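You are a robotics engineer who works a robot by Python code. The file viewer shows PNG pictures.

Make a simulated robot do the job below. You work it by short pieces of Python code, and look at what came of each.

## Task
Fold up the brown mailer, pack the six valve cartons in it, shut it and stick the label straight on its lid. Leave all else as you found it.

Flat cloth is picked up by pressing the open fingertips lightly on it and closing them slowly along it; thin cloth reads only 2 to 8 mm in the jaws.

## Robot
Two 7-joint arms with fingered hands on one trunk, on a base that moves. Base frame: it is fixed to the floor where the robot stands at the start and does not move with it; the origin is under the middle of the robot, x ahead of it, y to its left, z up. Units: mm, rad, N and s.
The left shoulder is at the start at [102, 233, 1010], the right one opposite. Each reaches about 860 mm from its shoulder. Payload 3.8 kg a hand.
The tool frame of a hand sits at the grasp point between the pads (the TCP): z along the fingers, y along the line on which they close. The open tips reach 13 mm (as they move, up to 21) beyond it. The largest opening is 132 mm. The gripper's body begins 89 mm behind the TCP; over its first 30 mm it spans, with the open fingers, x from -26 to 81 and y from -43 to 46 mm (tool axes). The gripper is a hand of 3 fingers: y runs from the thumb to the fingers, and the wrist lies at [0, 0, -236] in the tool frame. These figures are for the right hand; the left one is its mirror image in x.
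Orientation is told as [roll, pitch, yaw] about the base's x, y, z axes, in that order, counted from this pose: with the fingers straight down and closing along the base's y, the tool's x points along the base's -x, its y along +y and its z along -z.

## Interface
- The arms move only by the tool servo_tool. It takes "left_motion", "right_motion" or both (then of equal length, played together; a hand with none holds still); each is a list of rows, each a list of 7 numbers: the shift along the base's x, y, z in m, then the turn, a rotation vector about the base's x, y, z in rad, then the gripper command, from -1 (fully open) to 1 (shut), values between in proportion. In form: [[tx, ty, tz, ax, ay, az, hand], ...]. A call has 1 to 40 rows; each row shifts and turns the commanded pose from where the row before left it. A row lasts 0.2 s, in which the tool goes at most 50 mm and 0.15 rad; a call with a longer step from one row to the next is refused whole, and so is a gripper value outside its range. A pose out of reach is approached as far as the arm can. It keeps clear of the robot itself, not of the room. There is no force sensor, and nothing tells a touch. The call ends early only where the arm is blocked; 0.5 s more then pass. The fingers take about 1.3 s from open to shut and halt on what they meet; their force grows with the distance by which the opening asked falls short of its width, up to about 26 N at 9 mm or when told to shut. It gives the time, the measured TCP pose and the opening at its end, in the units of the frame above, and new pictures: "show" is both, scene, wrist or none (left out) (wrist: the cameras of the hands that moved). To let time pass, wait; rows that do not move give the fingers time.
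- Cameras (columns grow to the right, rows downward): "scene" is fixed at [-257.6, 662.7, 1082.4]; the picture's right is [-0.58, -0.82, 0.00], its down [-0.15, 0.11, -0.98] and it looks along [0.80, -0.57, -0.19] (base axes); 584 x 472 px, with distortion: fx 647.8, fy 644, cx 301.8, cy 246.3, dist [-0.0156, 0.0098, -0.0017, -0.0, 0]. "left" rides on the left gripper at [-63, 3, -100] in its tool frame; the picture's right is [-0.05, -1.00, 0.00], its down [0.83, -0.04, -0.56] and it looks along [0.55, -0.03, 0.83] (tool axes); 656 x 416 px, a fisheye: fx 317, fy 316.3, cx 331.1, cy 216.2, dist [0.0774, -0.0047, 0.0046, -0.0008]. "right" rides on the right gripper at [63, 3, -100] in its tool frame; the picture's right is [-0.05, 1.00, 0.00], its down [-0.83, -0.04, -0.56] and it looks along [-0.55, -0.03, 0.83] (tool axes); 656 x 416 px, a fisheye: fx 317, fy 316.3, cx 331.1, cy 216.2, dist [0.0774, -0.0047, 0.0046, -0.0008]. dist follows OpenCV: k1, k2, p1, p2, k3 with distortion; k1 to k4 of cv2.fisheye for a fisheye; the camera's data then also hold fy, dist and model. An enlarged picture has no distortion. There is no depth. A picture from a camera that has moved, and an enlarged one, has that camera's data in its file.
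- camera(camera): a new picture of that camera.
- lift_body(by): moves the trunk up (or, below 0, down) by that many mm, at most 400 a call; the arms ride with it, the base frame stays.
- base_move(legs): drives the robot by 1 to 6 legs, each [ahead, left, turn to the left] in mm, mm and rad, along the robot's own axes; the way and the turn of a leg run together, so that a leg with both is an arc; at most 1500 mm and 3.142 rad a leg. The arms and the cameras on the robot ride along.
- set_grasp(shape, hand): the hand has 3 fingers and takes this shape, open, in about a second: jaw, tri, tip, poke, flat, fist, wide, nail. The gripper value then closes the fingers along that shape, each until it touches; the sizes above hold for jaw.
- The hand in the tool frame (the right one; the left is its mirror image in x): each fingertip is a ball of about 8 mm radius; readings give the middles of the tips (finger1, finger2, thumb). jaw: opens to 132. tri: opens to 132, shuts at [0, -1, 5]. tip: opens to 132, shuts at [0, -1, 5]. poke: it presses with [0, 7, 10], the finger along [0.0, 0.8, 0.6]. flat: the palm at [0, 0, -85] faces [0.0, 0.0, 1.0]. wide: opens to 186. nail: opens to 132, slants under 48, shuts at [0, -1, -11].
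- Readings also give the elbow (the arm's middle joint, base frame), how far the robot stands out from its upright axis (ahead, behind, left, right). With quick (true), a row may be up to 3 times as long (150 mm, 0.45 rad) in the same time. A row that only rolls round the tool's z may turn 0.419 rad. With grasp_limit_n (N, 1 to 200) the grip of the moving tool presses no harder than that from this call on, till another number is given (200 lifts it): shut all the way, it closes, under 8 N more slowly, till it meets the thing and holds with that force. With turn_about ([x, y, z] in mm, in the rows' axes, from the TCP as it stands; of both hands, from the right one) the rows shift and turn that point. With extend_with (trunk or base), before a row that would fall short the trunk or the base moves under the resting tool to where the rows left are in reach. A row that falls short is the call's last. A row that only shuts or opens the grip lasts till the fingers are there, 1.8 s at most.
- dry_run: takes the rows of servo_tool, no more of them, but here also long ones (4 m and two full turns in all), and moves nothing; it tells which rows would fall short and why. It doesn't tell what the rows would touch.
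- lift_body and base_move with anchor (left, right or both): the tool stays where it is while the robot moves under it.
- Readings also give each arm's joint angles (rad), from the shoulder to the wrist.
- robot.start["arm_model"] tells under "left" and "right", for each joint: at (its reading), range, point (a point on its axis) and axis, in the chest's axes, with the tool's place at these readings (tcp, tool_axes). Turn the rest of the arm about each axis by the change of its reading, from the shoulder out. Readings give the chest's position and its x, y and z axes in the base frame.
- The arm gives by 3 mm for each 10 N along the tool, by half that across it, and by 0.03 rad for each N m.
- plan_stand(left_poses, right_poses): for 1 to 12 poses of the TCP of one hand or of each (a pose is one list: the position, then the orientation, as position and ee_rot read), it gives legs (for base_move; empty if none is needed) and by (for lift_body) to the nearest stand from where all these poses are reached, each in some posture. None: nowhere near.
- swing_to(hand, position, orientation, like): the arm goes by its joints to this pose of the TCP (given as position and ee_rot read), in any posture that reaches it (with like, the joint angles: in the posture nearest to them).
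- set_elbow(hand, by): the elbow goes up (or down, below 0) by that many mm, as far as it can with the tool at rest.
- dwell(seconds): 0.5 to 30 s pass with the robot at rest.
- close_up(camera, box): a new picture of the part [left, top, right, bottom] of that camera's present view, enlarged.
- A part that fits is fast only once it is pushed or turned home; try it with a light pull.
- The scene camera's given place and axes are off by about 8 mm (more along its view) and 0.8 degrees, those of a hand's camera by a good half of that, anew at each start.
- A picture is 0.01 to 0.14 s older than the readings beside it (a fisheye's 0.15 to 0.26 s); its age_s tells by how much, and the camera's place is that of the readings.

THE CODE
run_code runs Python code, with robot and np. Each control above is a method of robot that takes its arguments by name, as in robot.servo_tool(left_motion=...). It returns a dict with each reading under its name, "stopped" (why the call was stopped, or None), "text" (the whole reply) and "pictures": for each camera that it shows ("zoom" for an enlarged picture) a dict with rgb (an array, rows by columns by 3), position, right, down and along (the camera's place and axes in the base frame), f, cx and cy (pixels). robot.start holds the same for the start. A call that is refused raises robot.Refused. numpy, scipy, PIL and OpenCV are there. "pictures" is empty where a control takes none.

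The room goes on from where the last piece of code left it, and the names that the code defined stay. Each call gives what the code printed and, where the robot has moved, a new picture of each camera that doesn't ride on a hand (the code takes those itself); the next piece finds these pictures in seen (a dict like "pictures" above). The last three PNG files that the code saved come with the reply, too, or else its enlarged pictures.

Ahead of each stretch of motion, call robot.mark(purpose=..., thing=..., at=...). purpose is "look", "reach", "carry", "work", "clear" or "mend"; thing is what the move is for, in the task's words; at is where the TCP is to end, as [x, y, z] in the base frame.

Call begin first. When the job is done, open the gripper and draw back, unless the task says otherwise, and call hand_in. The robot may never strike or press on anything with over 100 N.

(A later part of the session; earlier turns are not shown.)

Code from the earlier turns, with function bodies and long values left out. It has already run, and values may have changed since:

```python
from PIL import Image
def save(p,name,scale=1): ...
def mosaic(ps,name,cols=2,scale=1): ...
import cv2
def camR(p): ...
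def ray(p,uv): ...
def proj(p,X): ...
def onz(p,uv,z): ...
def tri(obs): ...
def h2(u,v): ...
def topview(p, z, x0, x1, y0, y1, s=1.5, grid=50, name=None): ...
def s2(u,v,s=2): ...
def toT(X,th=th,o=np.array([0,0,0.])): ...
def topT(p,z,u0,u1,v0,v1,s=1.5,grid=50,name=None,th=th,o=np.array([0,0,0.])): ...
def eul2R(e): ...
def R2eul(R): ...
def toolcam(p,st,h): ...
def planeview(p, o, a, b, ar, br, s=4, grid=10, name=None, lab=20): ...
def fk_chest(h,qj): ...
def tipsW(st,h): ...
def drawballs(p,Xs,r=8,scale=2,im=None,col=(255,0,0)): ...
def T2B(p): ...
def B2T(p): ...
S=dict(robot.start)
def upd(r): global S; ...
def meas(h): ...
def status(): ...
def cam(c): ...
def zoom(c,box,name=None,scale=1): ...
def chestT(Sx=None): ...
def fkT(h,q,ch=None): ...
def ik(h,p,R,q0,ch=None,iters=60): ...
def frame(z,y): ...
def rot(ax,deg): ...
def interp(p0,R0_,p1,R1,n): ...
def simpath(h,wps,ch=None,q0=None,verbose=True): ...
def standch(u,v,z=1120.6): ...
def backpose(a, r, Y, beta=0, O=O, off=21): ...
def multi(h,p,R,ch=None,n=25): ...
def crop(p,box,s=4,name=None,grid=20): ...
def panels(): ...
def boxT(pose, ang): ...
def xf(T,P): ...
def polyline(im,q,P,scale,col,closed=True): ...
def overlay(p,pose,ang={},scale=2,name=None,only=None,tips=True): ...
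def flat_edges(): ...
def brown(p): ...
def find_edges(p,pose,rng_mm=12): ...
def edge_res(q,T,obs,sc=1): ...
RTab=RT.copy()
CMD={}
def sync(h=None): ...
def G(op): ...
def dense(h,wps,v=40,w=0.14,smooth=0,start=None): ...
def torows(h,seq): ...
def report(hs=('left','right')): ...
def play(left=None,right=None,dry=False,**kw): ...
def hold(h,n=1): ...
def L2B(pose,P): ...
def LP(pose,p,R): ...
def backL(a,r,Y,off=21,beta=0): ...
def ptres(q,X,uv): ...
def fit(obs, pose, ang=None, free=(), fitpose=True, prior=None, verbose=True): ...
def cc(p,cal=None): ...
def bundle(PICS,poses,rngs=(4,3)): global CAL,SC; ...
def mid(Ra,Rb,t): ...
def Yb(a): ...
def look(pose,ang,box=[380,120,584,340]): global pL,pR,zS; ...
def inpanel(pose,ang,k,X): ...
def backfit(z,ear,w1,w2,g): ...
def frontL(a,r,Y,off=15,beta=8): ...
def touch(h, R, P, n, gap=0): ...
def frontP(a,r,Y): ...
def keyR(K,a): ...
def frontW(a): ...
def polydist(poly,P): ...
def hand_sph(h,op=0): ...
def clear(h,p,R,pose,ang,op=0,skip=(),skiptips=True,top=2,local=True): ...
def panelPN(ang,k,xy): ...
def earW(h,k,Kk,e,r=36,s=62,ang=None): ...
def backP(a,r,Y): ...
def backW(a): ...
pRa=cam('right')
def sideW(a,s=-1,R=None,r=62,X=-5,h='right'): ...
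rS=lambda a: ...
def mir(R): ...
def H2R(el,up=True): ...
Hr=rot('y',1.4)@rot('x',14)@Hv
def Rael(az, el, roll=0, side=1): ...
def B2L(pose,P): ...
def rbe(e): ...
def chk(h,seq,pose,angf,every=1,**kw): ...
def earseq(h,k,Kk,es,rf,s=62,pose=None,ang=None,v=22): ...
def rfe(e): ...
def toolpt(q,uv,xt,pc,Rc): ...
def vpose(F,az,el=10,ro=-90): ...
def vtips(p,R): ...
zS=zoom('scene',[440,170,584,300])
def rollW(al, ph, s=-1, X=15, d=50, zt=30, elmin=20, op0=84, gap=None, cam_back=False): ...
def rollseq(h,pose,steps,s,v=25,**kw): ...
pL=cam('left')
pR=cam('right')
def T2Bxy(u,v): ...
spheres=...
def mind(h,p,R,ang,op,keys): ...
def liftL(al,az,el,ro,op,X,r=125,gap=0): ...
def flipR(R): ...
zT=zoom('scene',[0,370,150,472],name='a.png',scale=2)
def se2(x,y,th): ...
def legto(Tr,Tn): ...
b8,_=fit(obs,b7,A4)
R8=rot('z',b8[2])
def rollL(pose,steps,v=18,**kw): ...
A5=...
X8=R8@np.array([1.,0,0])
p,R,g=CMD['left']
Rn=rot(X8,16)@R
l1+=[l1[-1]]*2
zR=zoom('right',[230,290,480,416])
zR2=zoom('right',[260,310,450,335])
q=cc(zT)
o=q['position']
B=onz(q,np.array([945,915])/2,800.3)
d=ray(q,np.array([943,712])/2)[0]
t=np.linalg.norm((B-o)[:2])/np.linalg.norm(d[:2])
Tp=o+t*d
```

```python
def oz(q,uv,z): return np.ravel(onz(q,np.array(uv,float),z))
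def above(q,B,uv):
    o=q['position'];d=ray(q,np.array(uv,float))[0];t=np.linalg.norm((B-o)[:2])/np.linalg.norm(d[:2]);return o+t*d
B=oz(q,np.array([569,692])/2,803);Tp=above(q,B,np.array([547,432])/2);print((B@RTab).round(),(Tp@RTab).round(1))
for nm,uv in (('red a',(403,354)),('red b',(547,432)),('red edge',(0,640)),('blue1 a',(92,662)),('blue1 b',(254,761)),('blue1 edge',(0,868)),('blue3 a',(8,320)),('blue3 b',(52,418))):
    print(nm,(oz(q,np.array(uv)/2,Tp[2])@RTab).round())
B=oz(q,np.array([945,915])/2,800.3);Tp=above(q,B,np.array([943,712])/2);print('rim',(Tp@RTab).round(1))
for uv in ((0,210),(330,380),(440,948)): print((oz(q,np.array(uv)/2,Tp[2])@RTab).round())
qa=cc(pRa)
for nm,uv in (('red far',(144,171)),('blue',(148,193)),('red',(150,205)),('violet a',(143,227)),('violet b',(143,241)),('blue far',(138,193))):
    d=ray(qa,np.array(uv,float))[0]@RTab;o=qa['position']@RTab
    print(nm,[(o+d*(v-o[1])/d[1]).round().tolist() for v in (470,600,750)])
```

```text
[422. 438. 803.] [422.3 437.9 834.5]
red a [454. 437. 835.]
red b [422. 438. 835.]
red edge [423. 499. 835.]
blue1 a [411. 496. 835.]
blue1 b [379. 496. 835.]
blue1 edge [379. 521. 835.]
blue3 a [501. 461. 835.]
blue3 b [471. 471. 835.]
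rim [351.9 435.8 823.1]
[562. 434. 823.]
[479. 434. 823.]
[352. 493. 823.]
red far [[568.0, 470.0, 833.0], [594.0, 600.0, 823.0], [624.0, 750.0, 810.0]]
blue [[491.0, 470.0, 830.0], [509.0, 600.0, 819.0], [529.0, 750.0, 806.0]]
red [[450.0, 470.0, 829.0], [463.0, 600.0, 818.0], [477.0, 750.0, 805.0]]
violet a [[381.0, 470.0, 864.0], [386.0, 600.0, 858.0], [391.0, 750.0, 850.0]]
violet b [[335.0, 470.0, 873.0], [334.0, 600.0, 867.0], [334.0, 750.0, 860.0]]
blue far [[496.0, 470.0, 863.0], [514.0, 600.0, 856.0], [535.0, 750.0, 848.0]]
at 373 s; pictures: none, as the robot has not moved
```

```python
pr_,_=touch('right',Hr,np.array([0,-126.5,76.5]),np.array([0,0,1.]),0)
s=spheres('right');pr_=np.array([0,-126.5,76.5+9.5])-Hr@s[0,:3];print(pr_)
wr=[(*LP(b8,(5,-22,50),Hr),G(40),25),(*LP(b8,(2,-70,112),Hr),G(10)),(*LP(b8,pr_+[0,0,20],Hr),1.0,25)]
r1=dense('right',wr,smooth=1)
chk('right',r1,b8,A5,skiptips=False)
p,R,g=CMD['left']
l1=dense('left',[(p+[0,0,5],rot(X8,-6)@R,1.0,3)])
robot.mark(purpose='reach',thing='brown mailer: top of the right side wall',at=r1[-1][0].round().tolist())
r=play(left=l1,right=r1)
if not r['stopped']:
    Tr=se2(*S['robot x, y, heading']);rel=np.linalg.inv(Tr)@se2(b8[0],b8[1],np.radians(b8[2]))
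    relc={h:(np.linalg.inv(Tr)@np.r_[CMD[h][0][:2],1],CMD[h][0][2],rot('z',-np.degrees(S['robot x, y, heading'][2]))@CMD[h][1],CMD[h][2]) for h in ('left','right')}
    robot.mark(purpose='carry',thing='brown mailer: slide it wholly onto the table',at=(CMD['left'][0]+R8@np.array([70,0,0])).round().tolist())
    r=upd(robot.base_move(legs=[[70,-3,0]]));print(r['stopped'],S['robot x, y, heading'])
    sync();report()
    Bn=se2(*S['robot x, y, heading'])@rel;b9=np.array([Bn[0,2],Bn[1,2],np.degrees(np.arctan2(Bn[1,0],Bn[0,0])),803.3]);print(b9,np.r_[b9[:2],0]@RTab)
    look(b9,A5,box=[170,190,490,462])
```

```text
[   2.165 -115.824   92.733]
0 [  5. -20.  29.] [(15, 'base', 'tip1'), (18, 'back', 'pipT')]
1 [  5. -27.  52.] [(21, 'lid', 'pipT'), (25, 'back', 'pipT')]
2 [  4. -46.  81.] [(27, 'lid', 'pipT'), (44, 'back', 'dipT+')]
3 [  2. -70. 104.] [(32, 'lid', 'pipT'), (40, 'inR', 'tip1')]
4 [  2. -93. 112.] [(27, 'inR', 'tip1'), (27, 'topR', 'tip1')]
5 [   2. -116.  113.] [(20, 'topR', 'tip1'), (21, 'inR', 'tip1')]
left [220.2 299.5 840.5] meas-cmd [0.6 0.1 1.5] rot [ 0.2 -0.2  0.1] open 13.4 q [ 2.04  1.09 -1.82  2.22 -1.6   1.17 -0.09] elb [  99.  525. 1207.]
right [299.7  69.1 915.3] meas-cmd [-0.3 -0.4 -0.7] rot [ 0.  -0.1  0. ] open 0.2 q [ 1.42  1.03 -0.82  2.21 -1.57  1.58  1.5 ] elb [ 347. -274. 1074.]
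t 375.3 stopped: None
None [-31.1, 57.9, 0.32]
left [287.1 317.7 841.1] meas-cmd [0. 0. 0.] rot [0. 0. 0.] open 13.2 q [ 2.04  1.09 -1.82  2.22 -1.6   1.17 -0.09] elb [ 168.  545. 1210.]
right [368.6  88.7 915.5] meas-cmd [0. 0. 0.] rot [0. 0. 0.] open 0.2 q [ 1.42  1.03 -0.82  2.21 -1.57  1.58  1.5 ] elb [ 412. -254. 1074.]
t 376.7 stopped: None
[334.877 202.114  15.122 803.3  ] [376.154 107.242   0.   ]
at 377 s; pictures: scene, a.png, b.png
```

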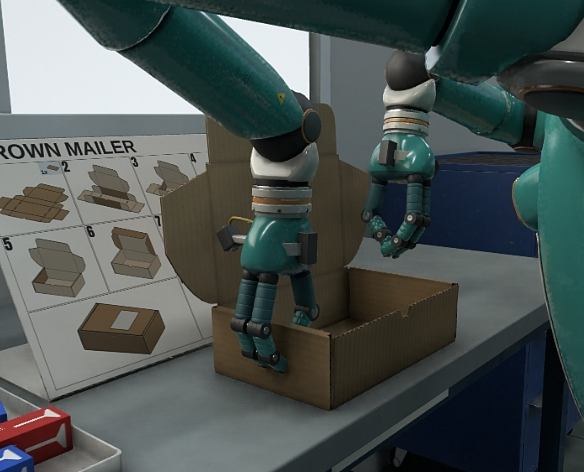

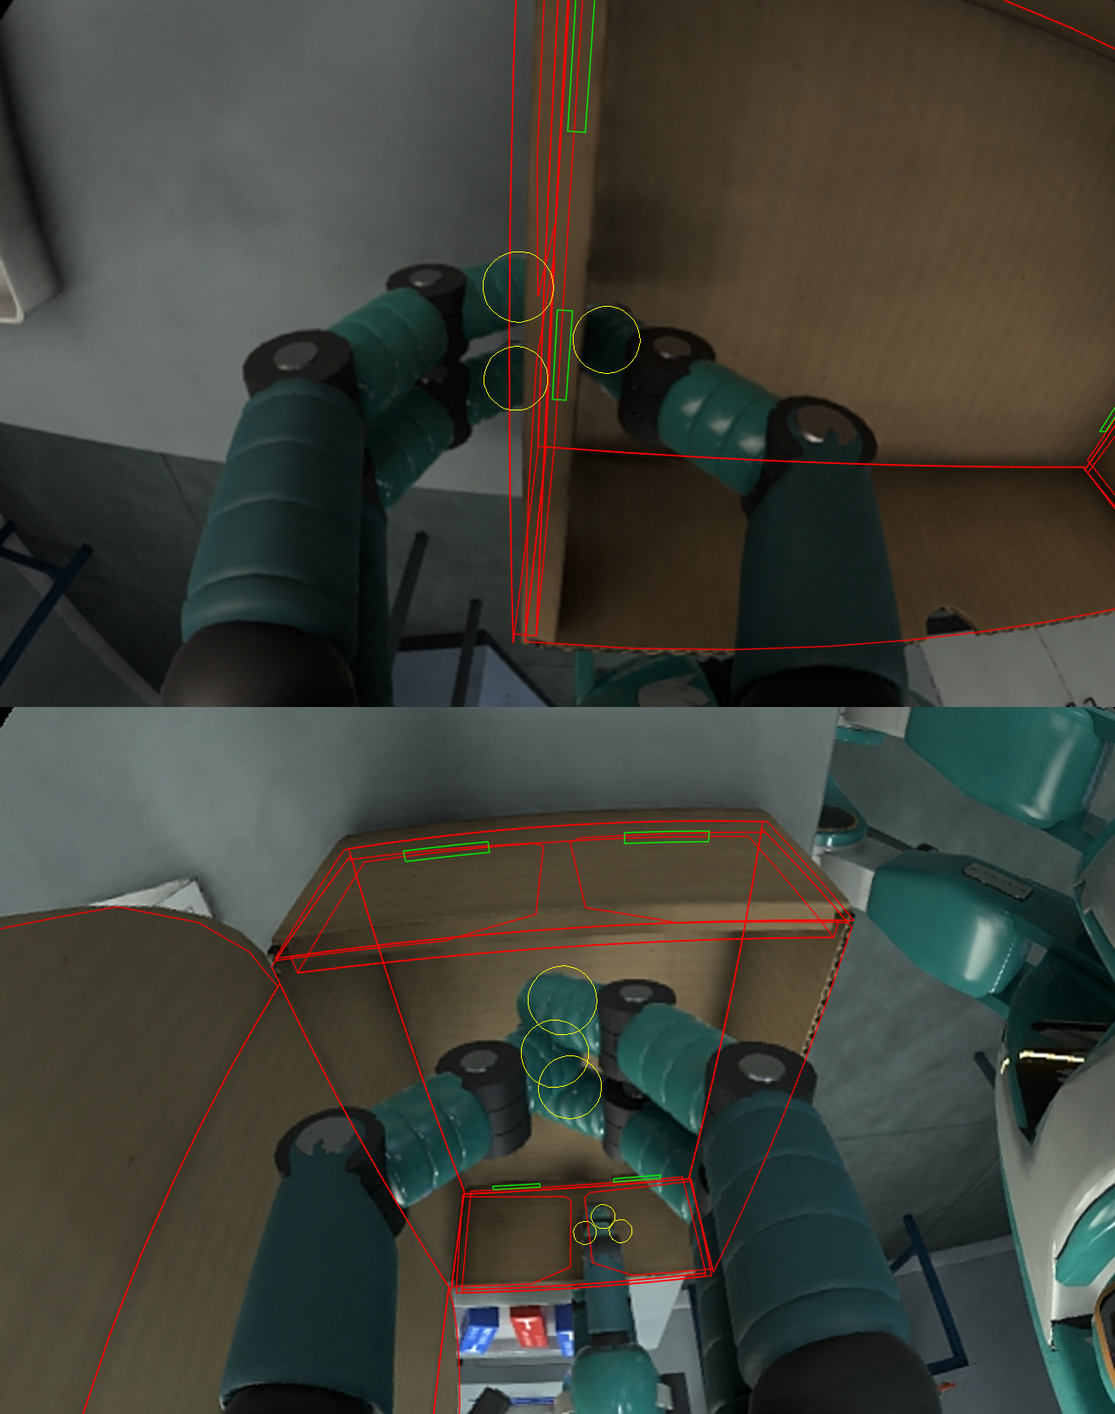

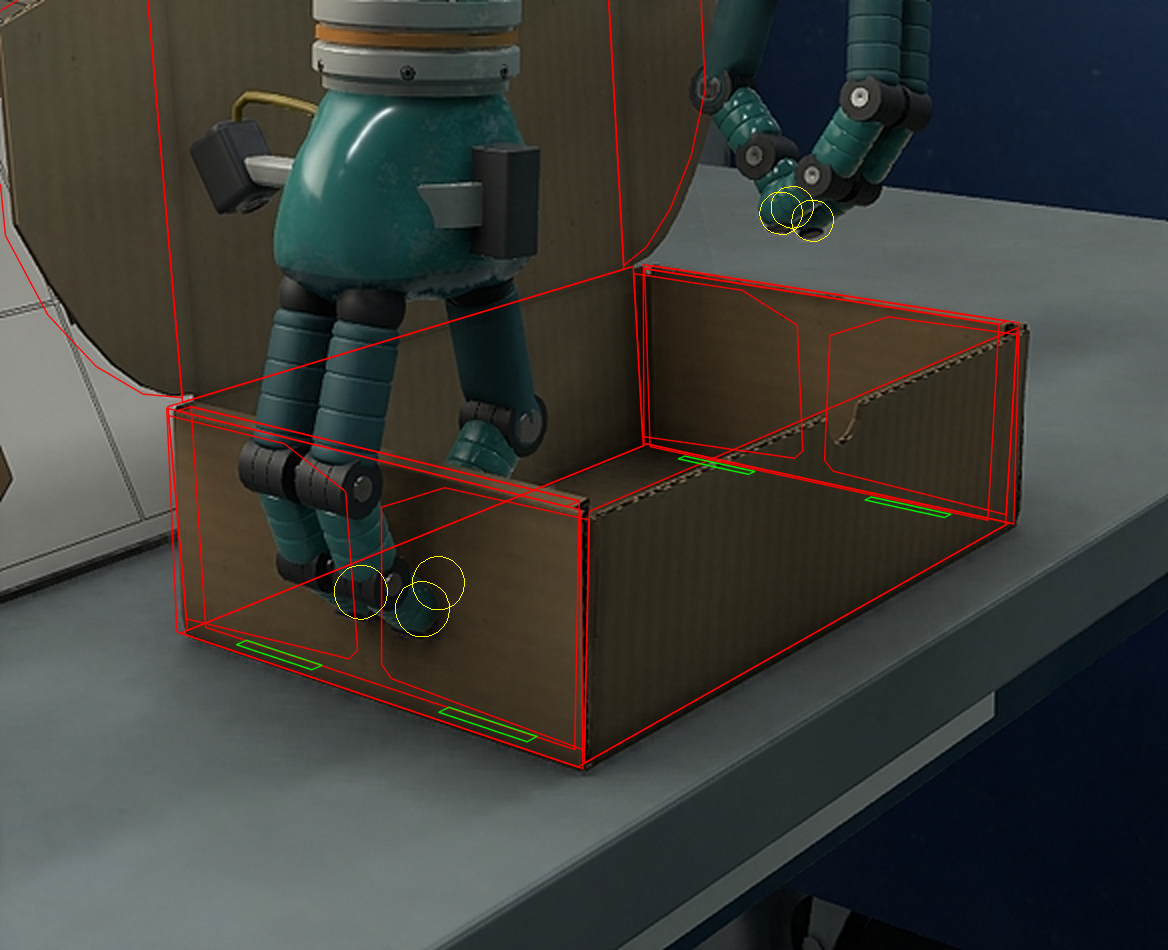

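```python
def pa(x,y): return np.array([x,y-707 if y>707 else y])/1.7
obs=[(pR,'base',((-60,-129.5,76.5),(60,-129.5,76.5)),pa(560,905),'line'),(pL,'base',((-60,132.5,76.5),(60,132.5,76.5)),pa(527,250),'line'),(pL,'base',((-60,132.5,76.5),(60,132.5,76.5)),pa(523,600),'line'),
(zS,'base',(-84,132.5,-3),np.array((585,771))/2),(zS,'base',(84.3,132.5,-3),np.array((183,636))/2),(zS,'base',(-84,-132.5,-3),np.array((1022,527))/2),(pR,'base',(84.3,-132.5,-3),pa(346,836)),(pR,'base',(-84.3,-132.5,-3),pa(760,810))]
obs=obs[1:]
b9,_=fit(obs,b9,A5)
R9=rot('z',b9[2])
pc=B2L(b9,CMD['left'][0]);Rc=R9.T@CMD['left'][1];print(pc)
RvL=frame([0,0,-1],[0,1,0])
wl=[(*LP(b9,pc+[0,0,1],RvL),G(34)),(*LP(b9,pc+[0,0,1],RvL),G(34)),(*LP(b9,(-15,128,100),RvL),G(34),25),(*LP(b9,(-15,125.5,110),RvL),1.0,25)]
l1=dense('left',wl)
l1+=[l1[-1]]
chk('left',l1,b9,A5,skiptips=False)
robot.mark(purpose='reach',thing='brown mailer: top of the left side wall',at=l1[-1][0].round().tolist())
r=play(left=l1)
look(b9,A5,box=[170,190,490,462])
zR2=zoom('right',[265,265,425,365]);save(zR2,'c.png',2)
```

```text
pose [335.7 198.4  15.  803.3] {'front': 88.0, 'back': 86.5, 'feR': 90.0, 'beR': 90.0, 'outR': 90.0, 'topR': 90.0, 'inR': 90.0, 'feL': 90.0, 'beL': 90.0, 'outL': 90.0, 'topL': 90.0, 'inL': 90.0} res [ 0.2  0.6  0.2  0.9 -0.4  0.3 -1.  -0.1 -1.  -0.8  2.4 -1.1]
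[-15.982 127.766  37.8  ]
0 [-16. 128.  38.] [(3, 'inL', 'tipT'), (3, 'outL', 'tip2')]
1 [-16. 128.  39.] [(12, 'inL', 'tipT'), (12, 'outL', 'tip1')]
2 [-16. 128.  39.] [(12, 'inL', 'tipT'), (12, 'outL', 'tip1')]
3 [-16. 128.  59.] [(12, 'inL', 'tipT'), (12, 'outL', 'tip1')]
4 [-15. 128.  80.] [(12, 'inL', 'tipT'), (12, 'outL', 'tip1')]
5 [-15. 128. 100.] [(19, 'outL', 'tip1'), (20, 'inL', 'tipT')]
6 [-15. 127. 105.] [(17, 'topL', 'tip1'), (18, 'outL', 'tip2')]
7 [-15. 126. 110.] [(20, 'topL', 'tip1'), (21, 'inL', 'tip1')]
8 [-15. 126. 110.] [(20, 'topL', 'tip1'), (21, 'inL', 'tip1')]
left [288.4 317.  913.7] meas-cmd [-0.2  1.2  0.4] rot [ 0.2 -0.1 -0.2] open 10.7 q [ 2.14  1.2  -1.72  2.24 -1.4   1.23 -0.2 ] elb [ 136.  552. 1244.]
t 378.9 stopped: None
at 379 s; pictures: scene, a.png, b.png, c.png
```

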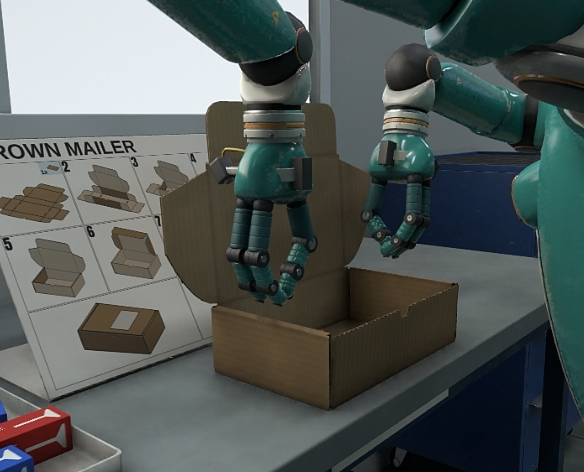

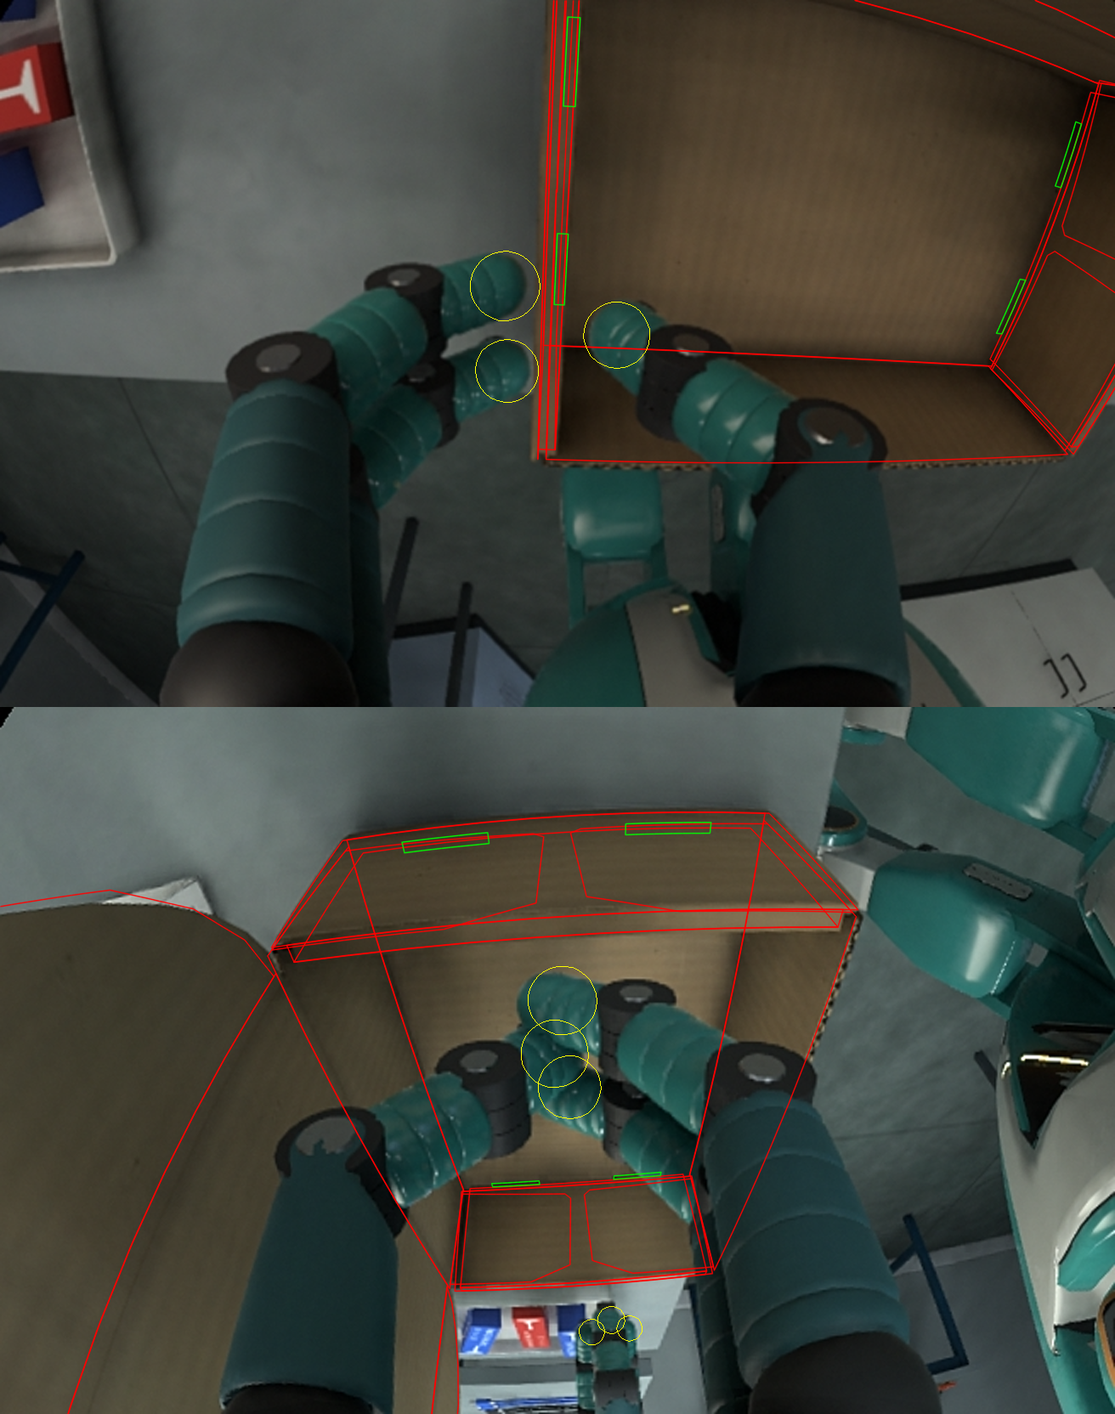

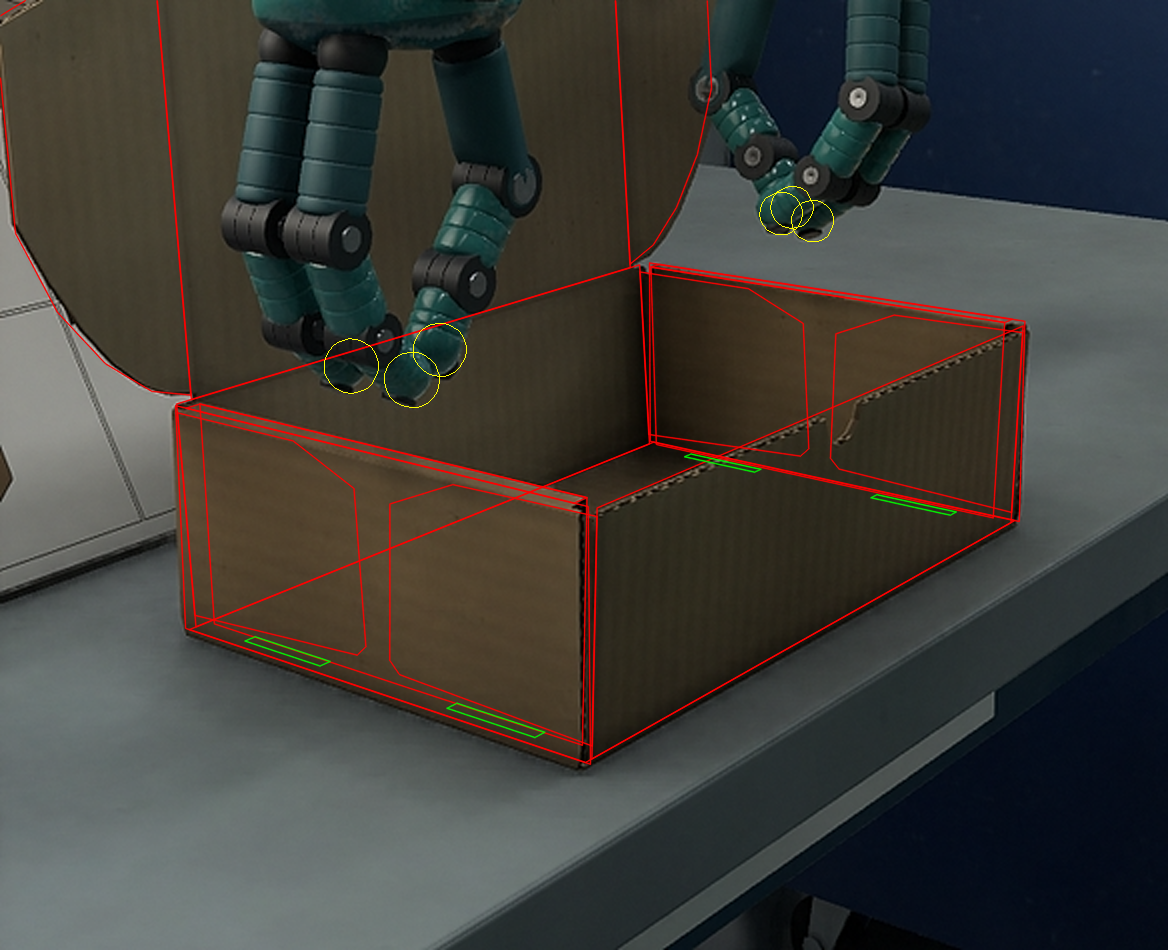

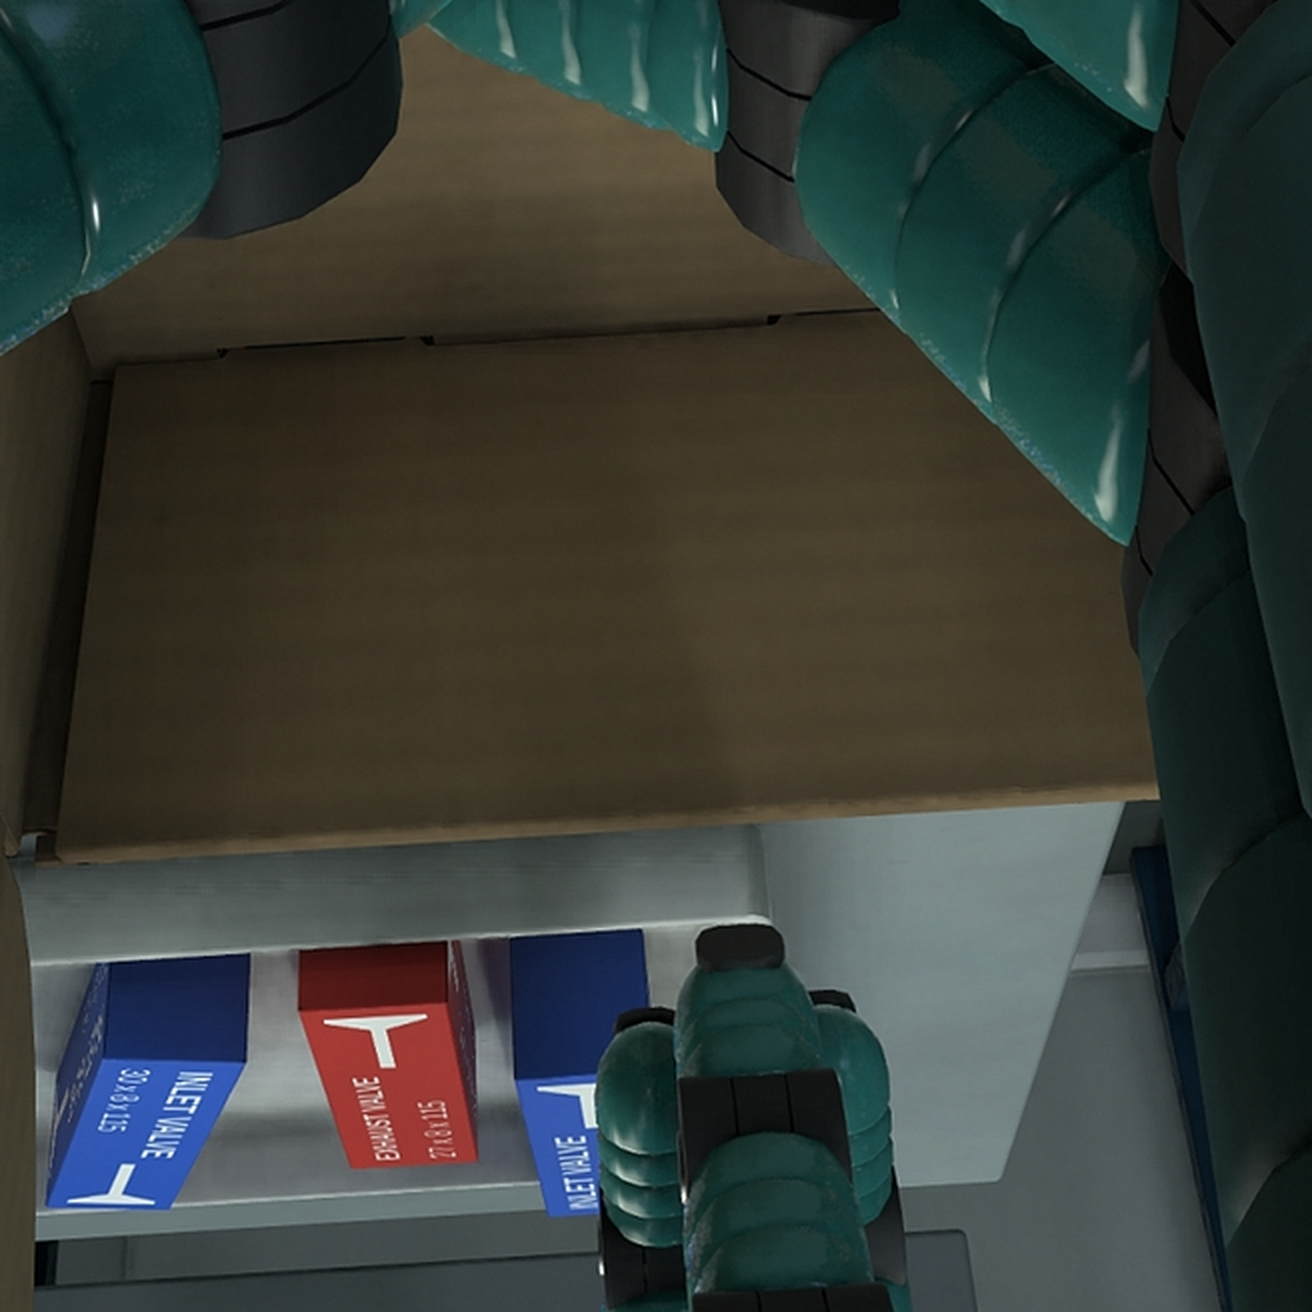

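```python
wl=[(*LP(b9,(-12,123.5,92),RvL),1.0,18),(*LP(b9,(-12,123.5,83),RvL),1.0,5)]
wr=[(*LP(b9,(2,-115,94),Hr),1.0,18),(*LP(b9,(2,-115,85),Hr),1.0,5)]
l1=dense('left',wl);r1=dense('right',wr);l1+=[l1[-1]]*2
robot.mark(purpose='work',thing='brown mailer: press the tops of both side walls so the tabs seat',at=l1[-1][0].round().tolist())
r=play(left=l1,right=r1)
print([B2L(b9,t).round(1) for t in tipsW(S,'left')],[B2L(b9,t).round(1) for t in tipsW(S,'right')])
zS=zoom('scene',[190,230,470,420]);save(zS,'b.png',2)
zR2=zoom('right',[265,265,425,365]);save(zR2,'c.png',2)
zL2=zoom('left',[540,20,656,260]);save(zL2,'a.png',2)
```

```text
left [292.5 315.1 889.7] meas-cmd [0.4 0.5 3.4] rot [ 0.2 -0.3 -0.1] open 0.1 q [ 2.09  1.17 -1.74  2.23 -1.47  1.2  -0.18] elb [ 146.  551. 1232.]
right [366.   87.8 891.9] meas-cmd [-1.4 -0.1  3.6] rot [ 0.1 -0.1  0.1] open 0.2 q [ 1.36  1.02 -0.86  2.21 -1.64  1.55  1.48] elb [ 409. -255. 1061.]
t 380.4 stopped: None
[array([ -0.1, 125.1,  83.2]), array([-23.4, 123.1,  82.7]), array([-11. , 123. ,  84.9])] [array([   2. , -125.6,   83.5]), array([  -0.5, -102.4,   87.9]), array([   2.5, -114.8,   87.9])]
at 380 s; pictures: scene, b.png, c.png, a.png
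```

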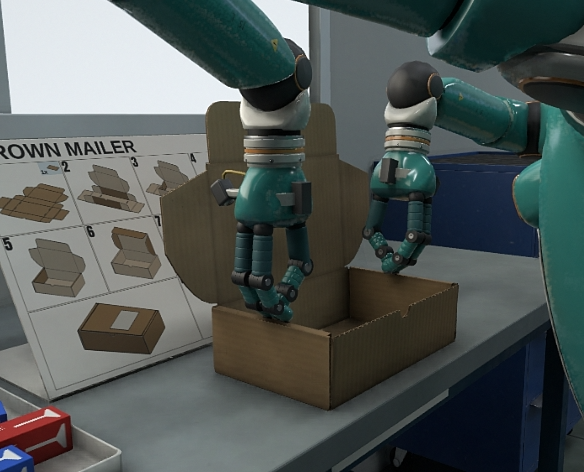

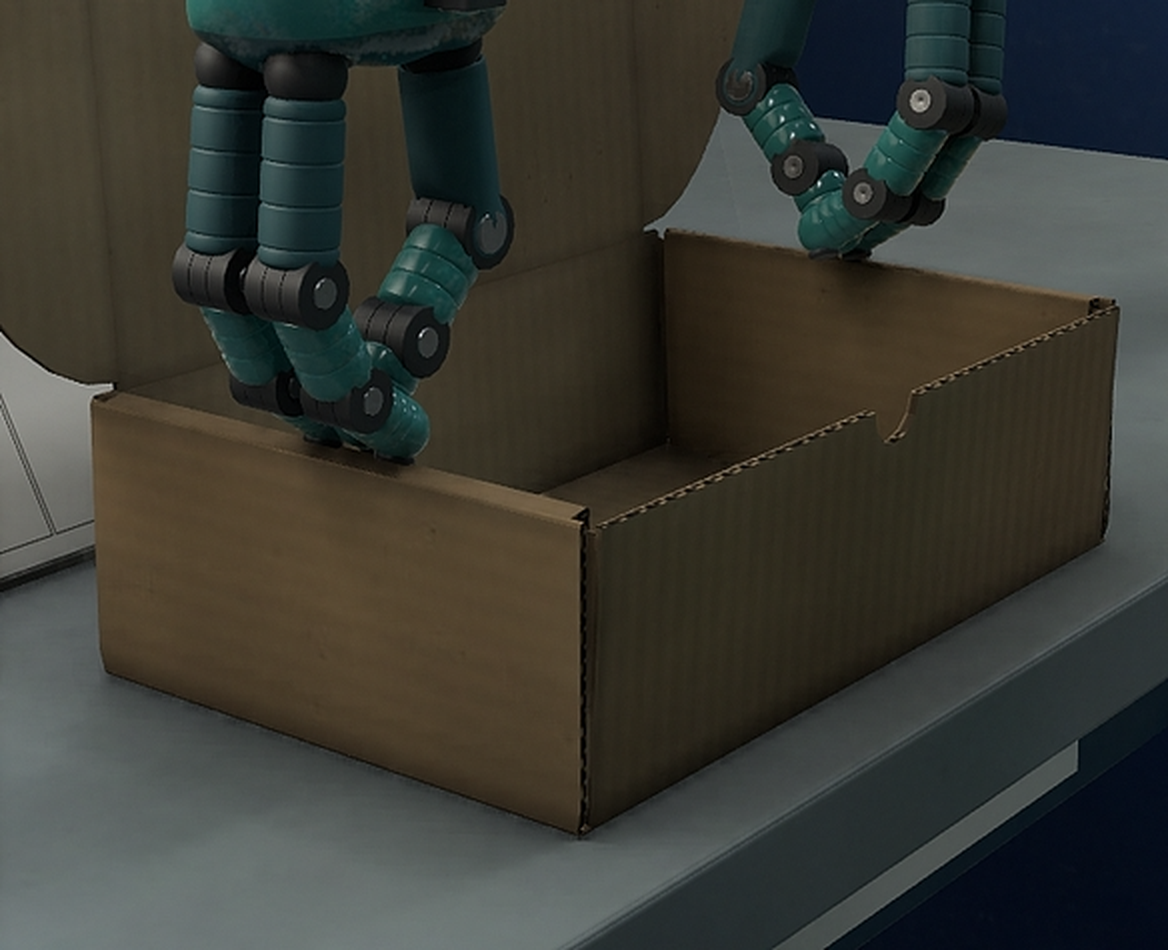

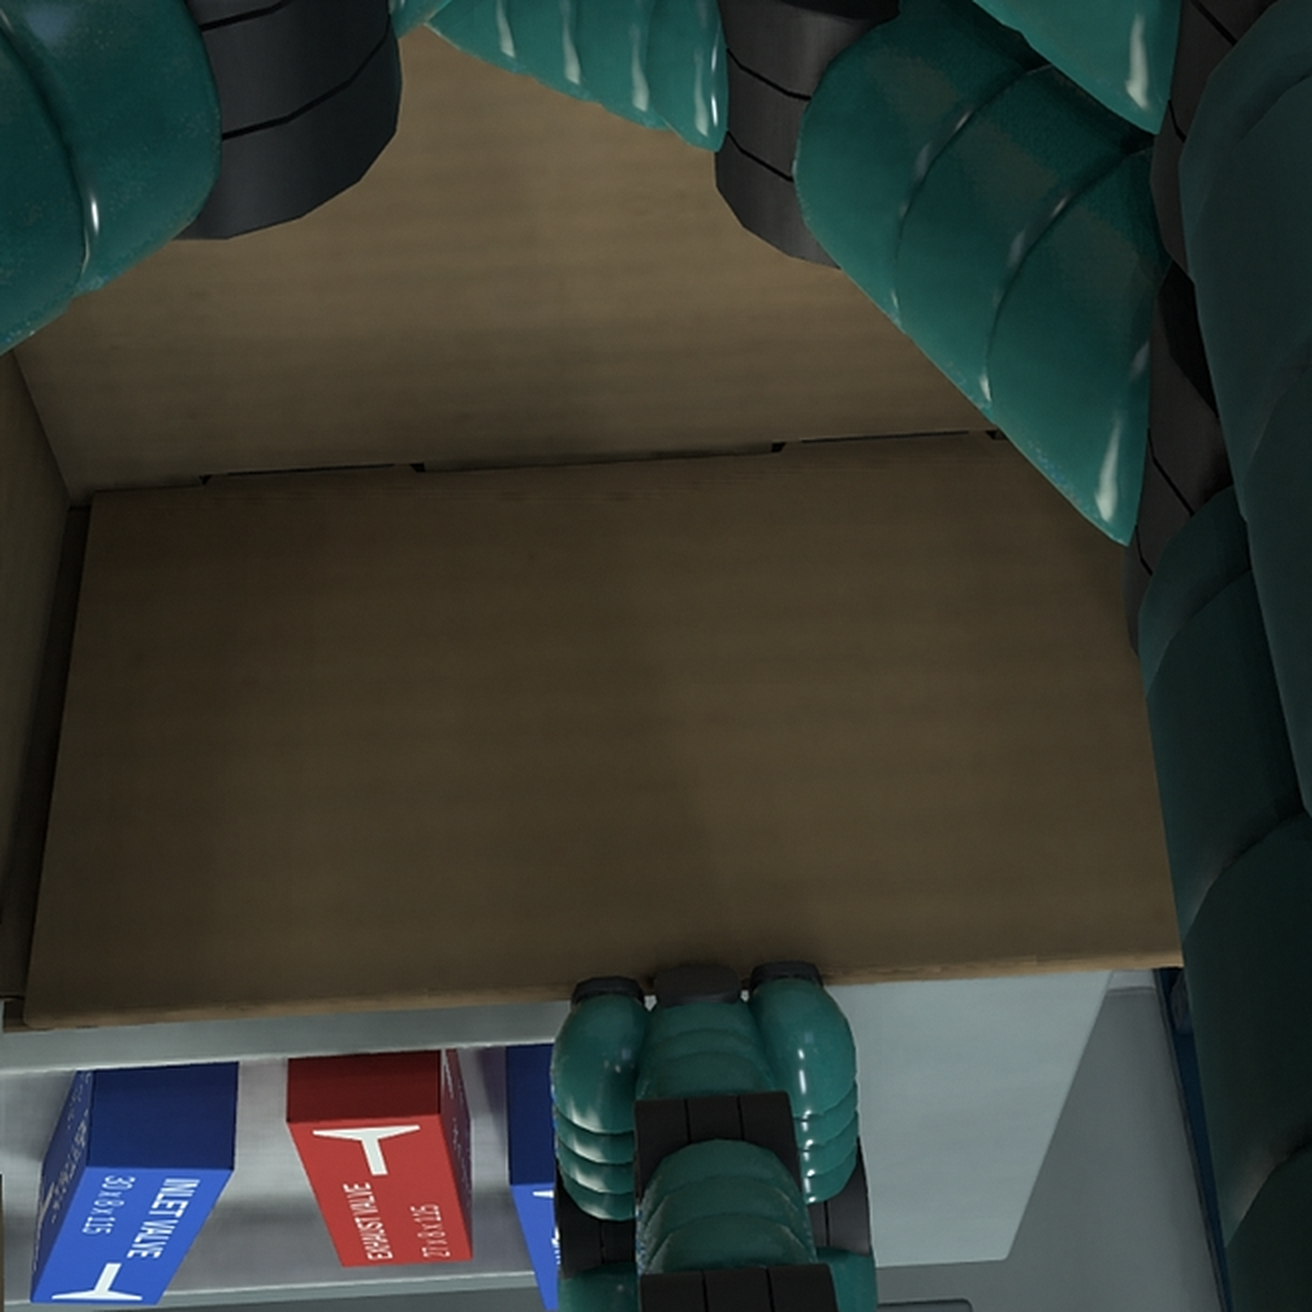

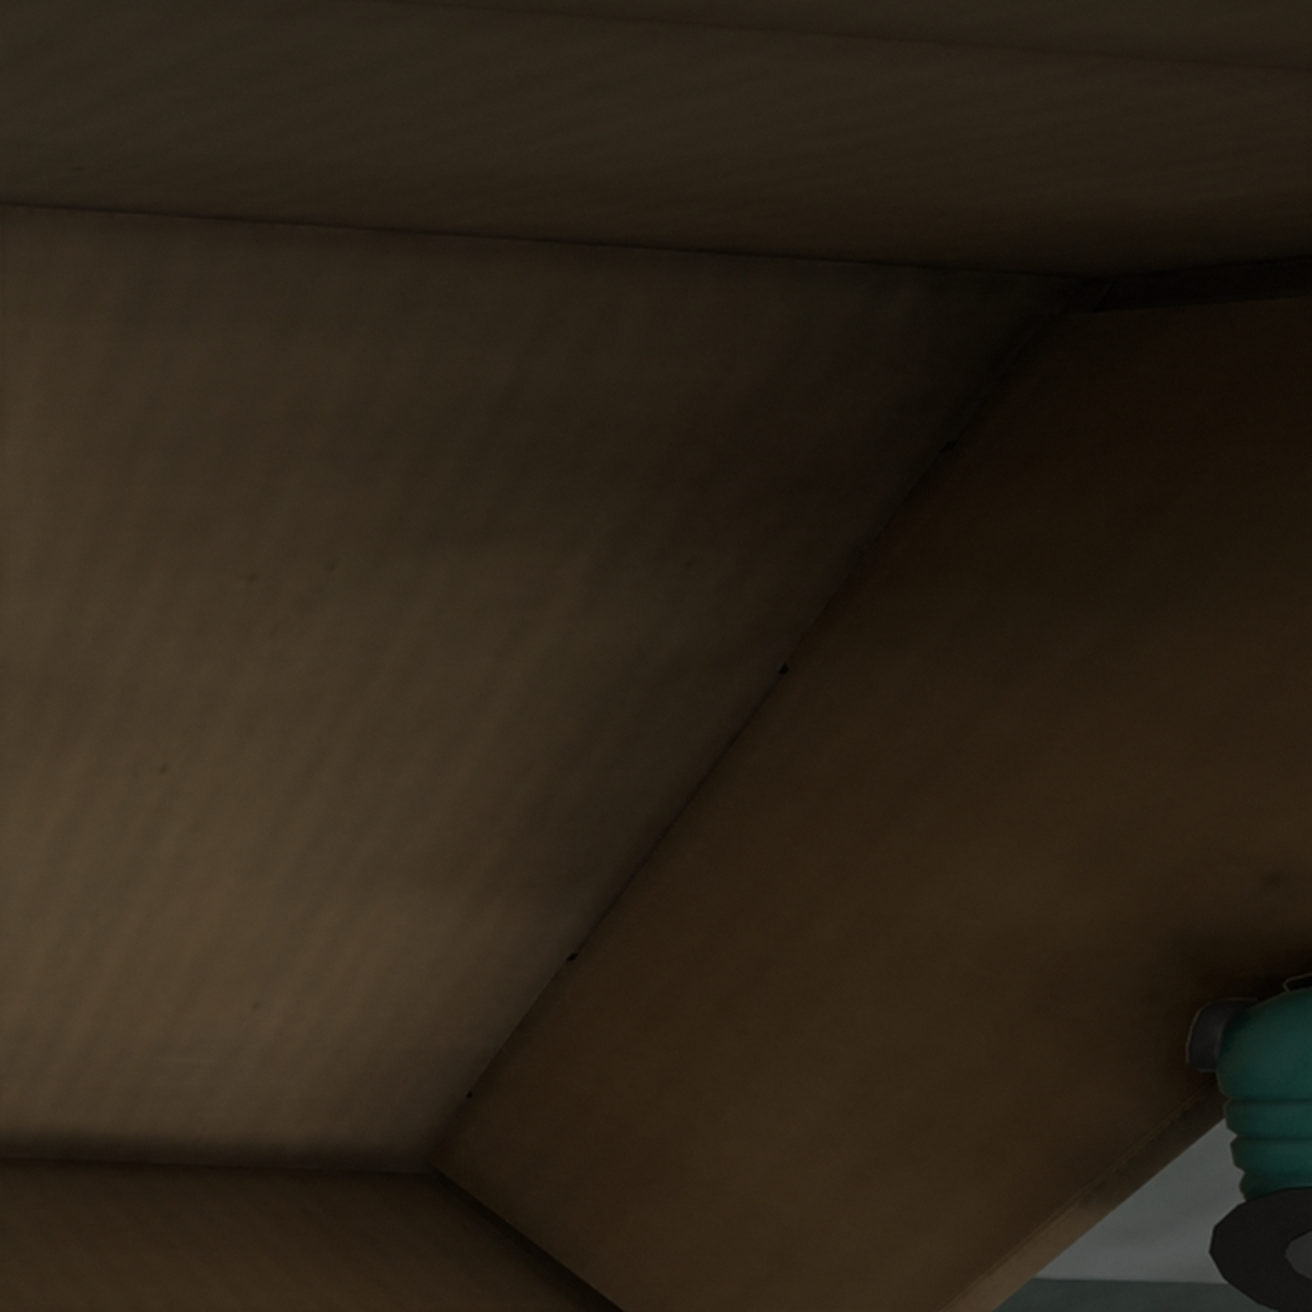

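```python
l1=dense('left',[(CMD['left'][0]+[0,0,-5],None,1.0,3)]);r1=dense('right',[(CMD['right'][0]+[0,0,-5],None,1.0,3)]);l1+=[l1[-1]]
r=play(left=l1,right=r1)
def bright(z,g=2.0): 
    z=dict(z);z['rgb']=np.clip(z['rgb'].astype(float)*g,0,255).astype(np.uint8);return z
zR3=zoom('right',[265,265,425,365]);zL3=zoom('left',[540,20,656,260])
im=np.vstack([cv2.resize(bright(z)['rgb'][200:260,20:520],None,fx=2.5,fy=2.5,interpolation=cv2.INTER_CUBIC) for z in (zR2,zR3)]);Image.fromarray(im).save('a.png')
im=np.hstack([cv2.resize(bright(z,2.5)['rgb'][190:590,200:500],None,fx=2,fy=2,interpolation=cv2.INTER_CUBIC) for z in (zL2,zL3)]);Image.fromarray(im).save('b.png')
```

```text
left [292.9 314.  888.2] meas-cmd [ 0.8 -0.6  6.9] rot [ 0.2 -0.4 -0.1] open 0.1 q [ 2.09  1.16 -1.74  2.22 -1.48  1.19 -0.18] elb [ 146.  550. 1227.]
right [365.7  87.4 890.9] meas-cmd [-1.7 -0.5  7.6] rot [-0.  -0.2  0.1] open 0.2 q [ 1.36  1.02 -0.86  2.21 -1.64  1.54  1.48] elb [ 408. -259. 1058.]
t 381.2 stopped: None
at 381 s; pictures: scene, a.png, b.png
```

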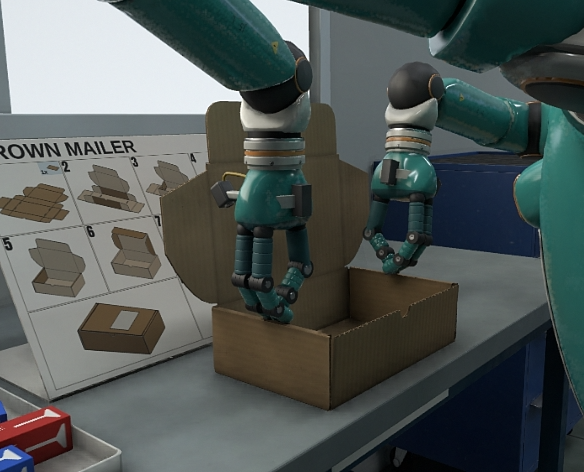

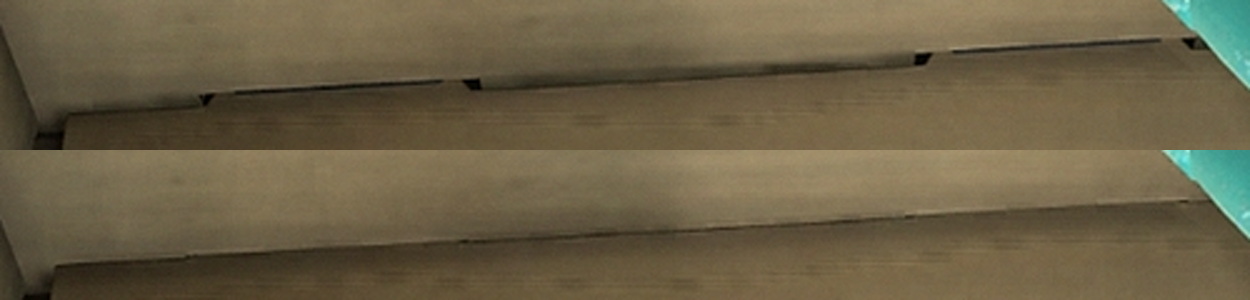

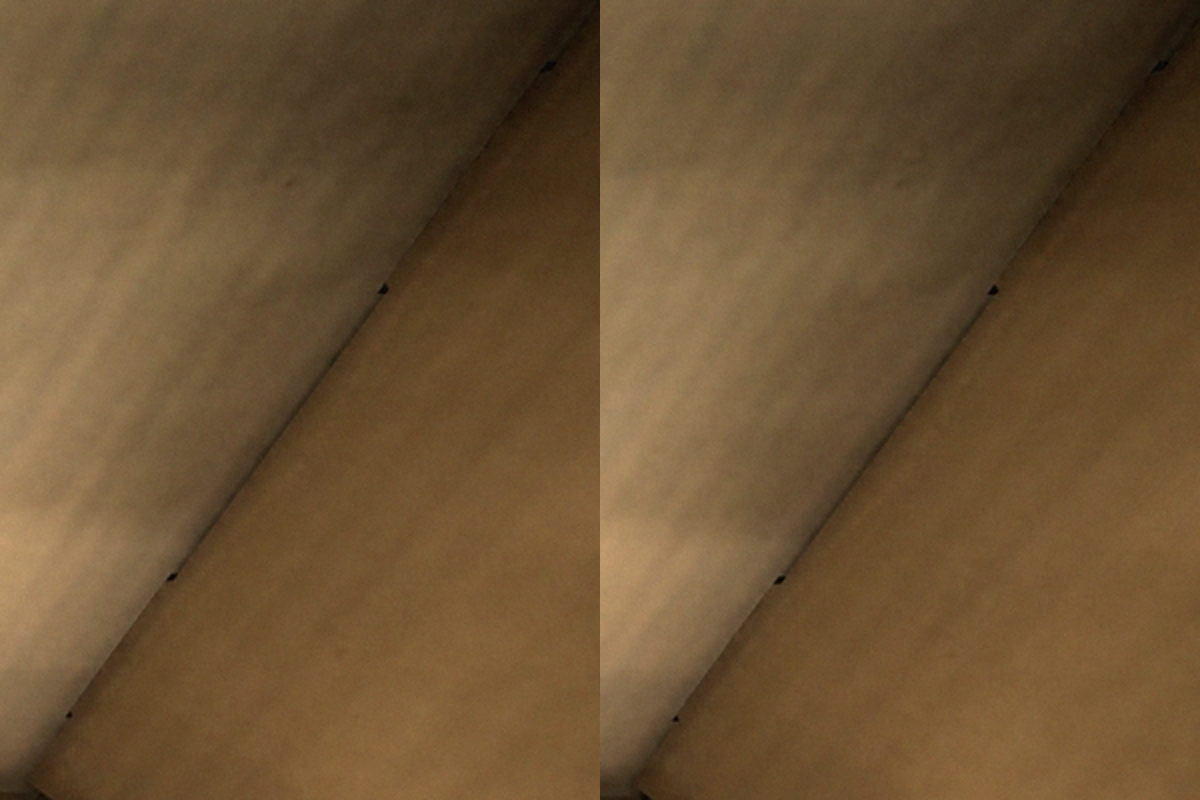

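```python
l1=dense('left',[(CMD['left'][0]+[0,0,14],None,1.0,8)])
Hr2=rot('x',-6)@Hr;print(Hr2[:,2])
s=spheres('right');pq=np.array([2,-121.5,83])-Hr2@s[0,:3];print(pq)
r1=dense('right',[(*LP(b9,(2,-115,92),Hr),1.0,12),(*LP(b9,pq+[0,0,4],Hr2),1.0,8),(*LP(b9,pq+[0,0,-10],Hr2),1.0,4)]);r1+=[r1[-1]]*2
robot.mark(purpose='work',thing='brown mailer: press the top of the right inner wall so its tabs click',at=r1[-1][0].round().tolist())
r=play(left=l1,right=r1)
print([B2L(b9,t).round(1) for t in tipsW(S,'right')])
zL4=zoom('left',[540,20,656,260])
im=np.hstack([cv2.resize(bright(z,2.5)['rgb'][190:590,200:500],None,fx=2,fy=2,interpolation=cv2.INTER_CUBIC) for z in (zL3,zL4)]);Image.fromarray(im).save('b.png')
zS=zoom('scene',[340,230,470,340]);save(bright(zS,1.5),'a.png',2)
```

```text
[-0.024  0.139 -0.99 ]
[   4.165 -110.179   88.581]
left [292.  315.  894.2] meas-cmd [-0.1  0.4 -1.1] rot [ 0.2 -0.4 -0.1] open 0.1 q [ 2.1   1.18 -1.73  2.23 -1.45  1.21 -0.19] elb [ 145.  553. 1236.]
right [367.4  92.5 889.5] meas-cmd [-0.9 -0.6  7.6] rot [-0.3 -0.1  0. ] open 0.2 q [ 1.44  0.94 -0.92  2.17 -1.65  1.65  1.54] elb [ 418. -226. 1062.]
t 383.7 stopped: None
[array([   5.5, -121.7,   83.5]), array([  2. , -98.4,  84.1]), array([   3.1, -110.5,   84.7])]
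at 384 s; pictures: scene, b.png, a.png
```

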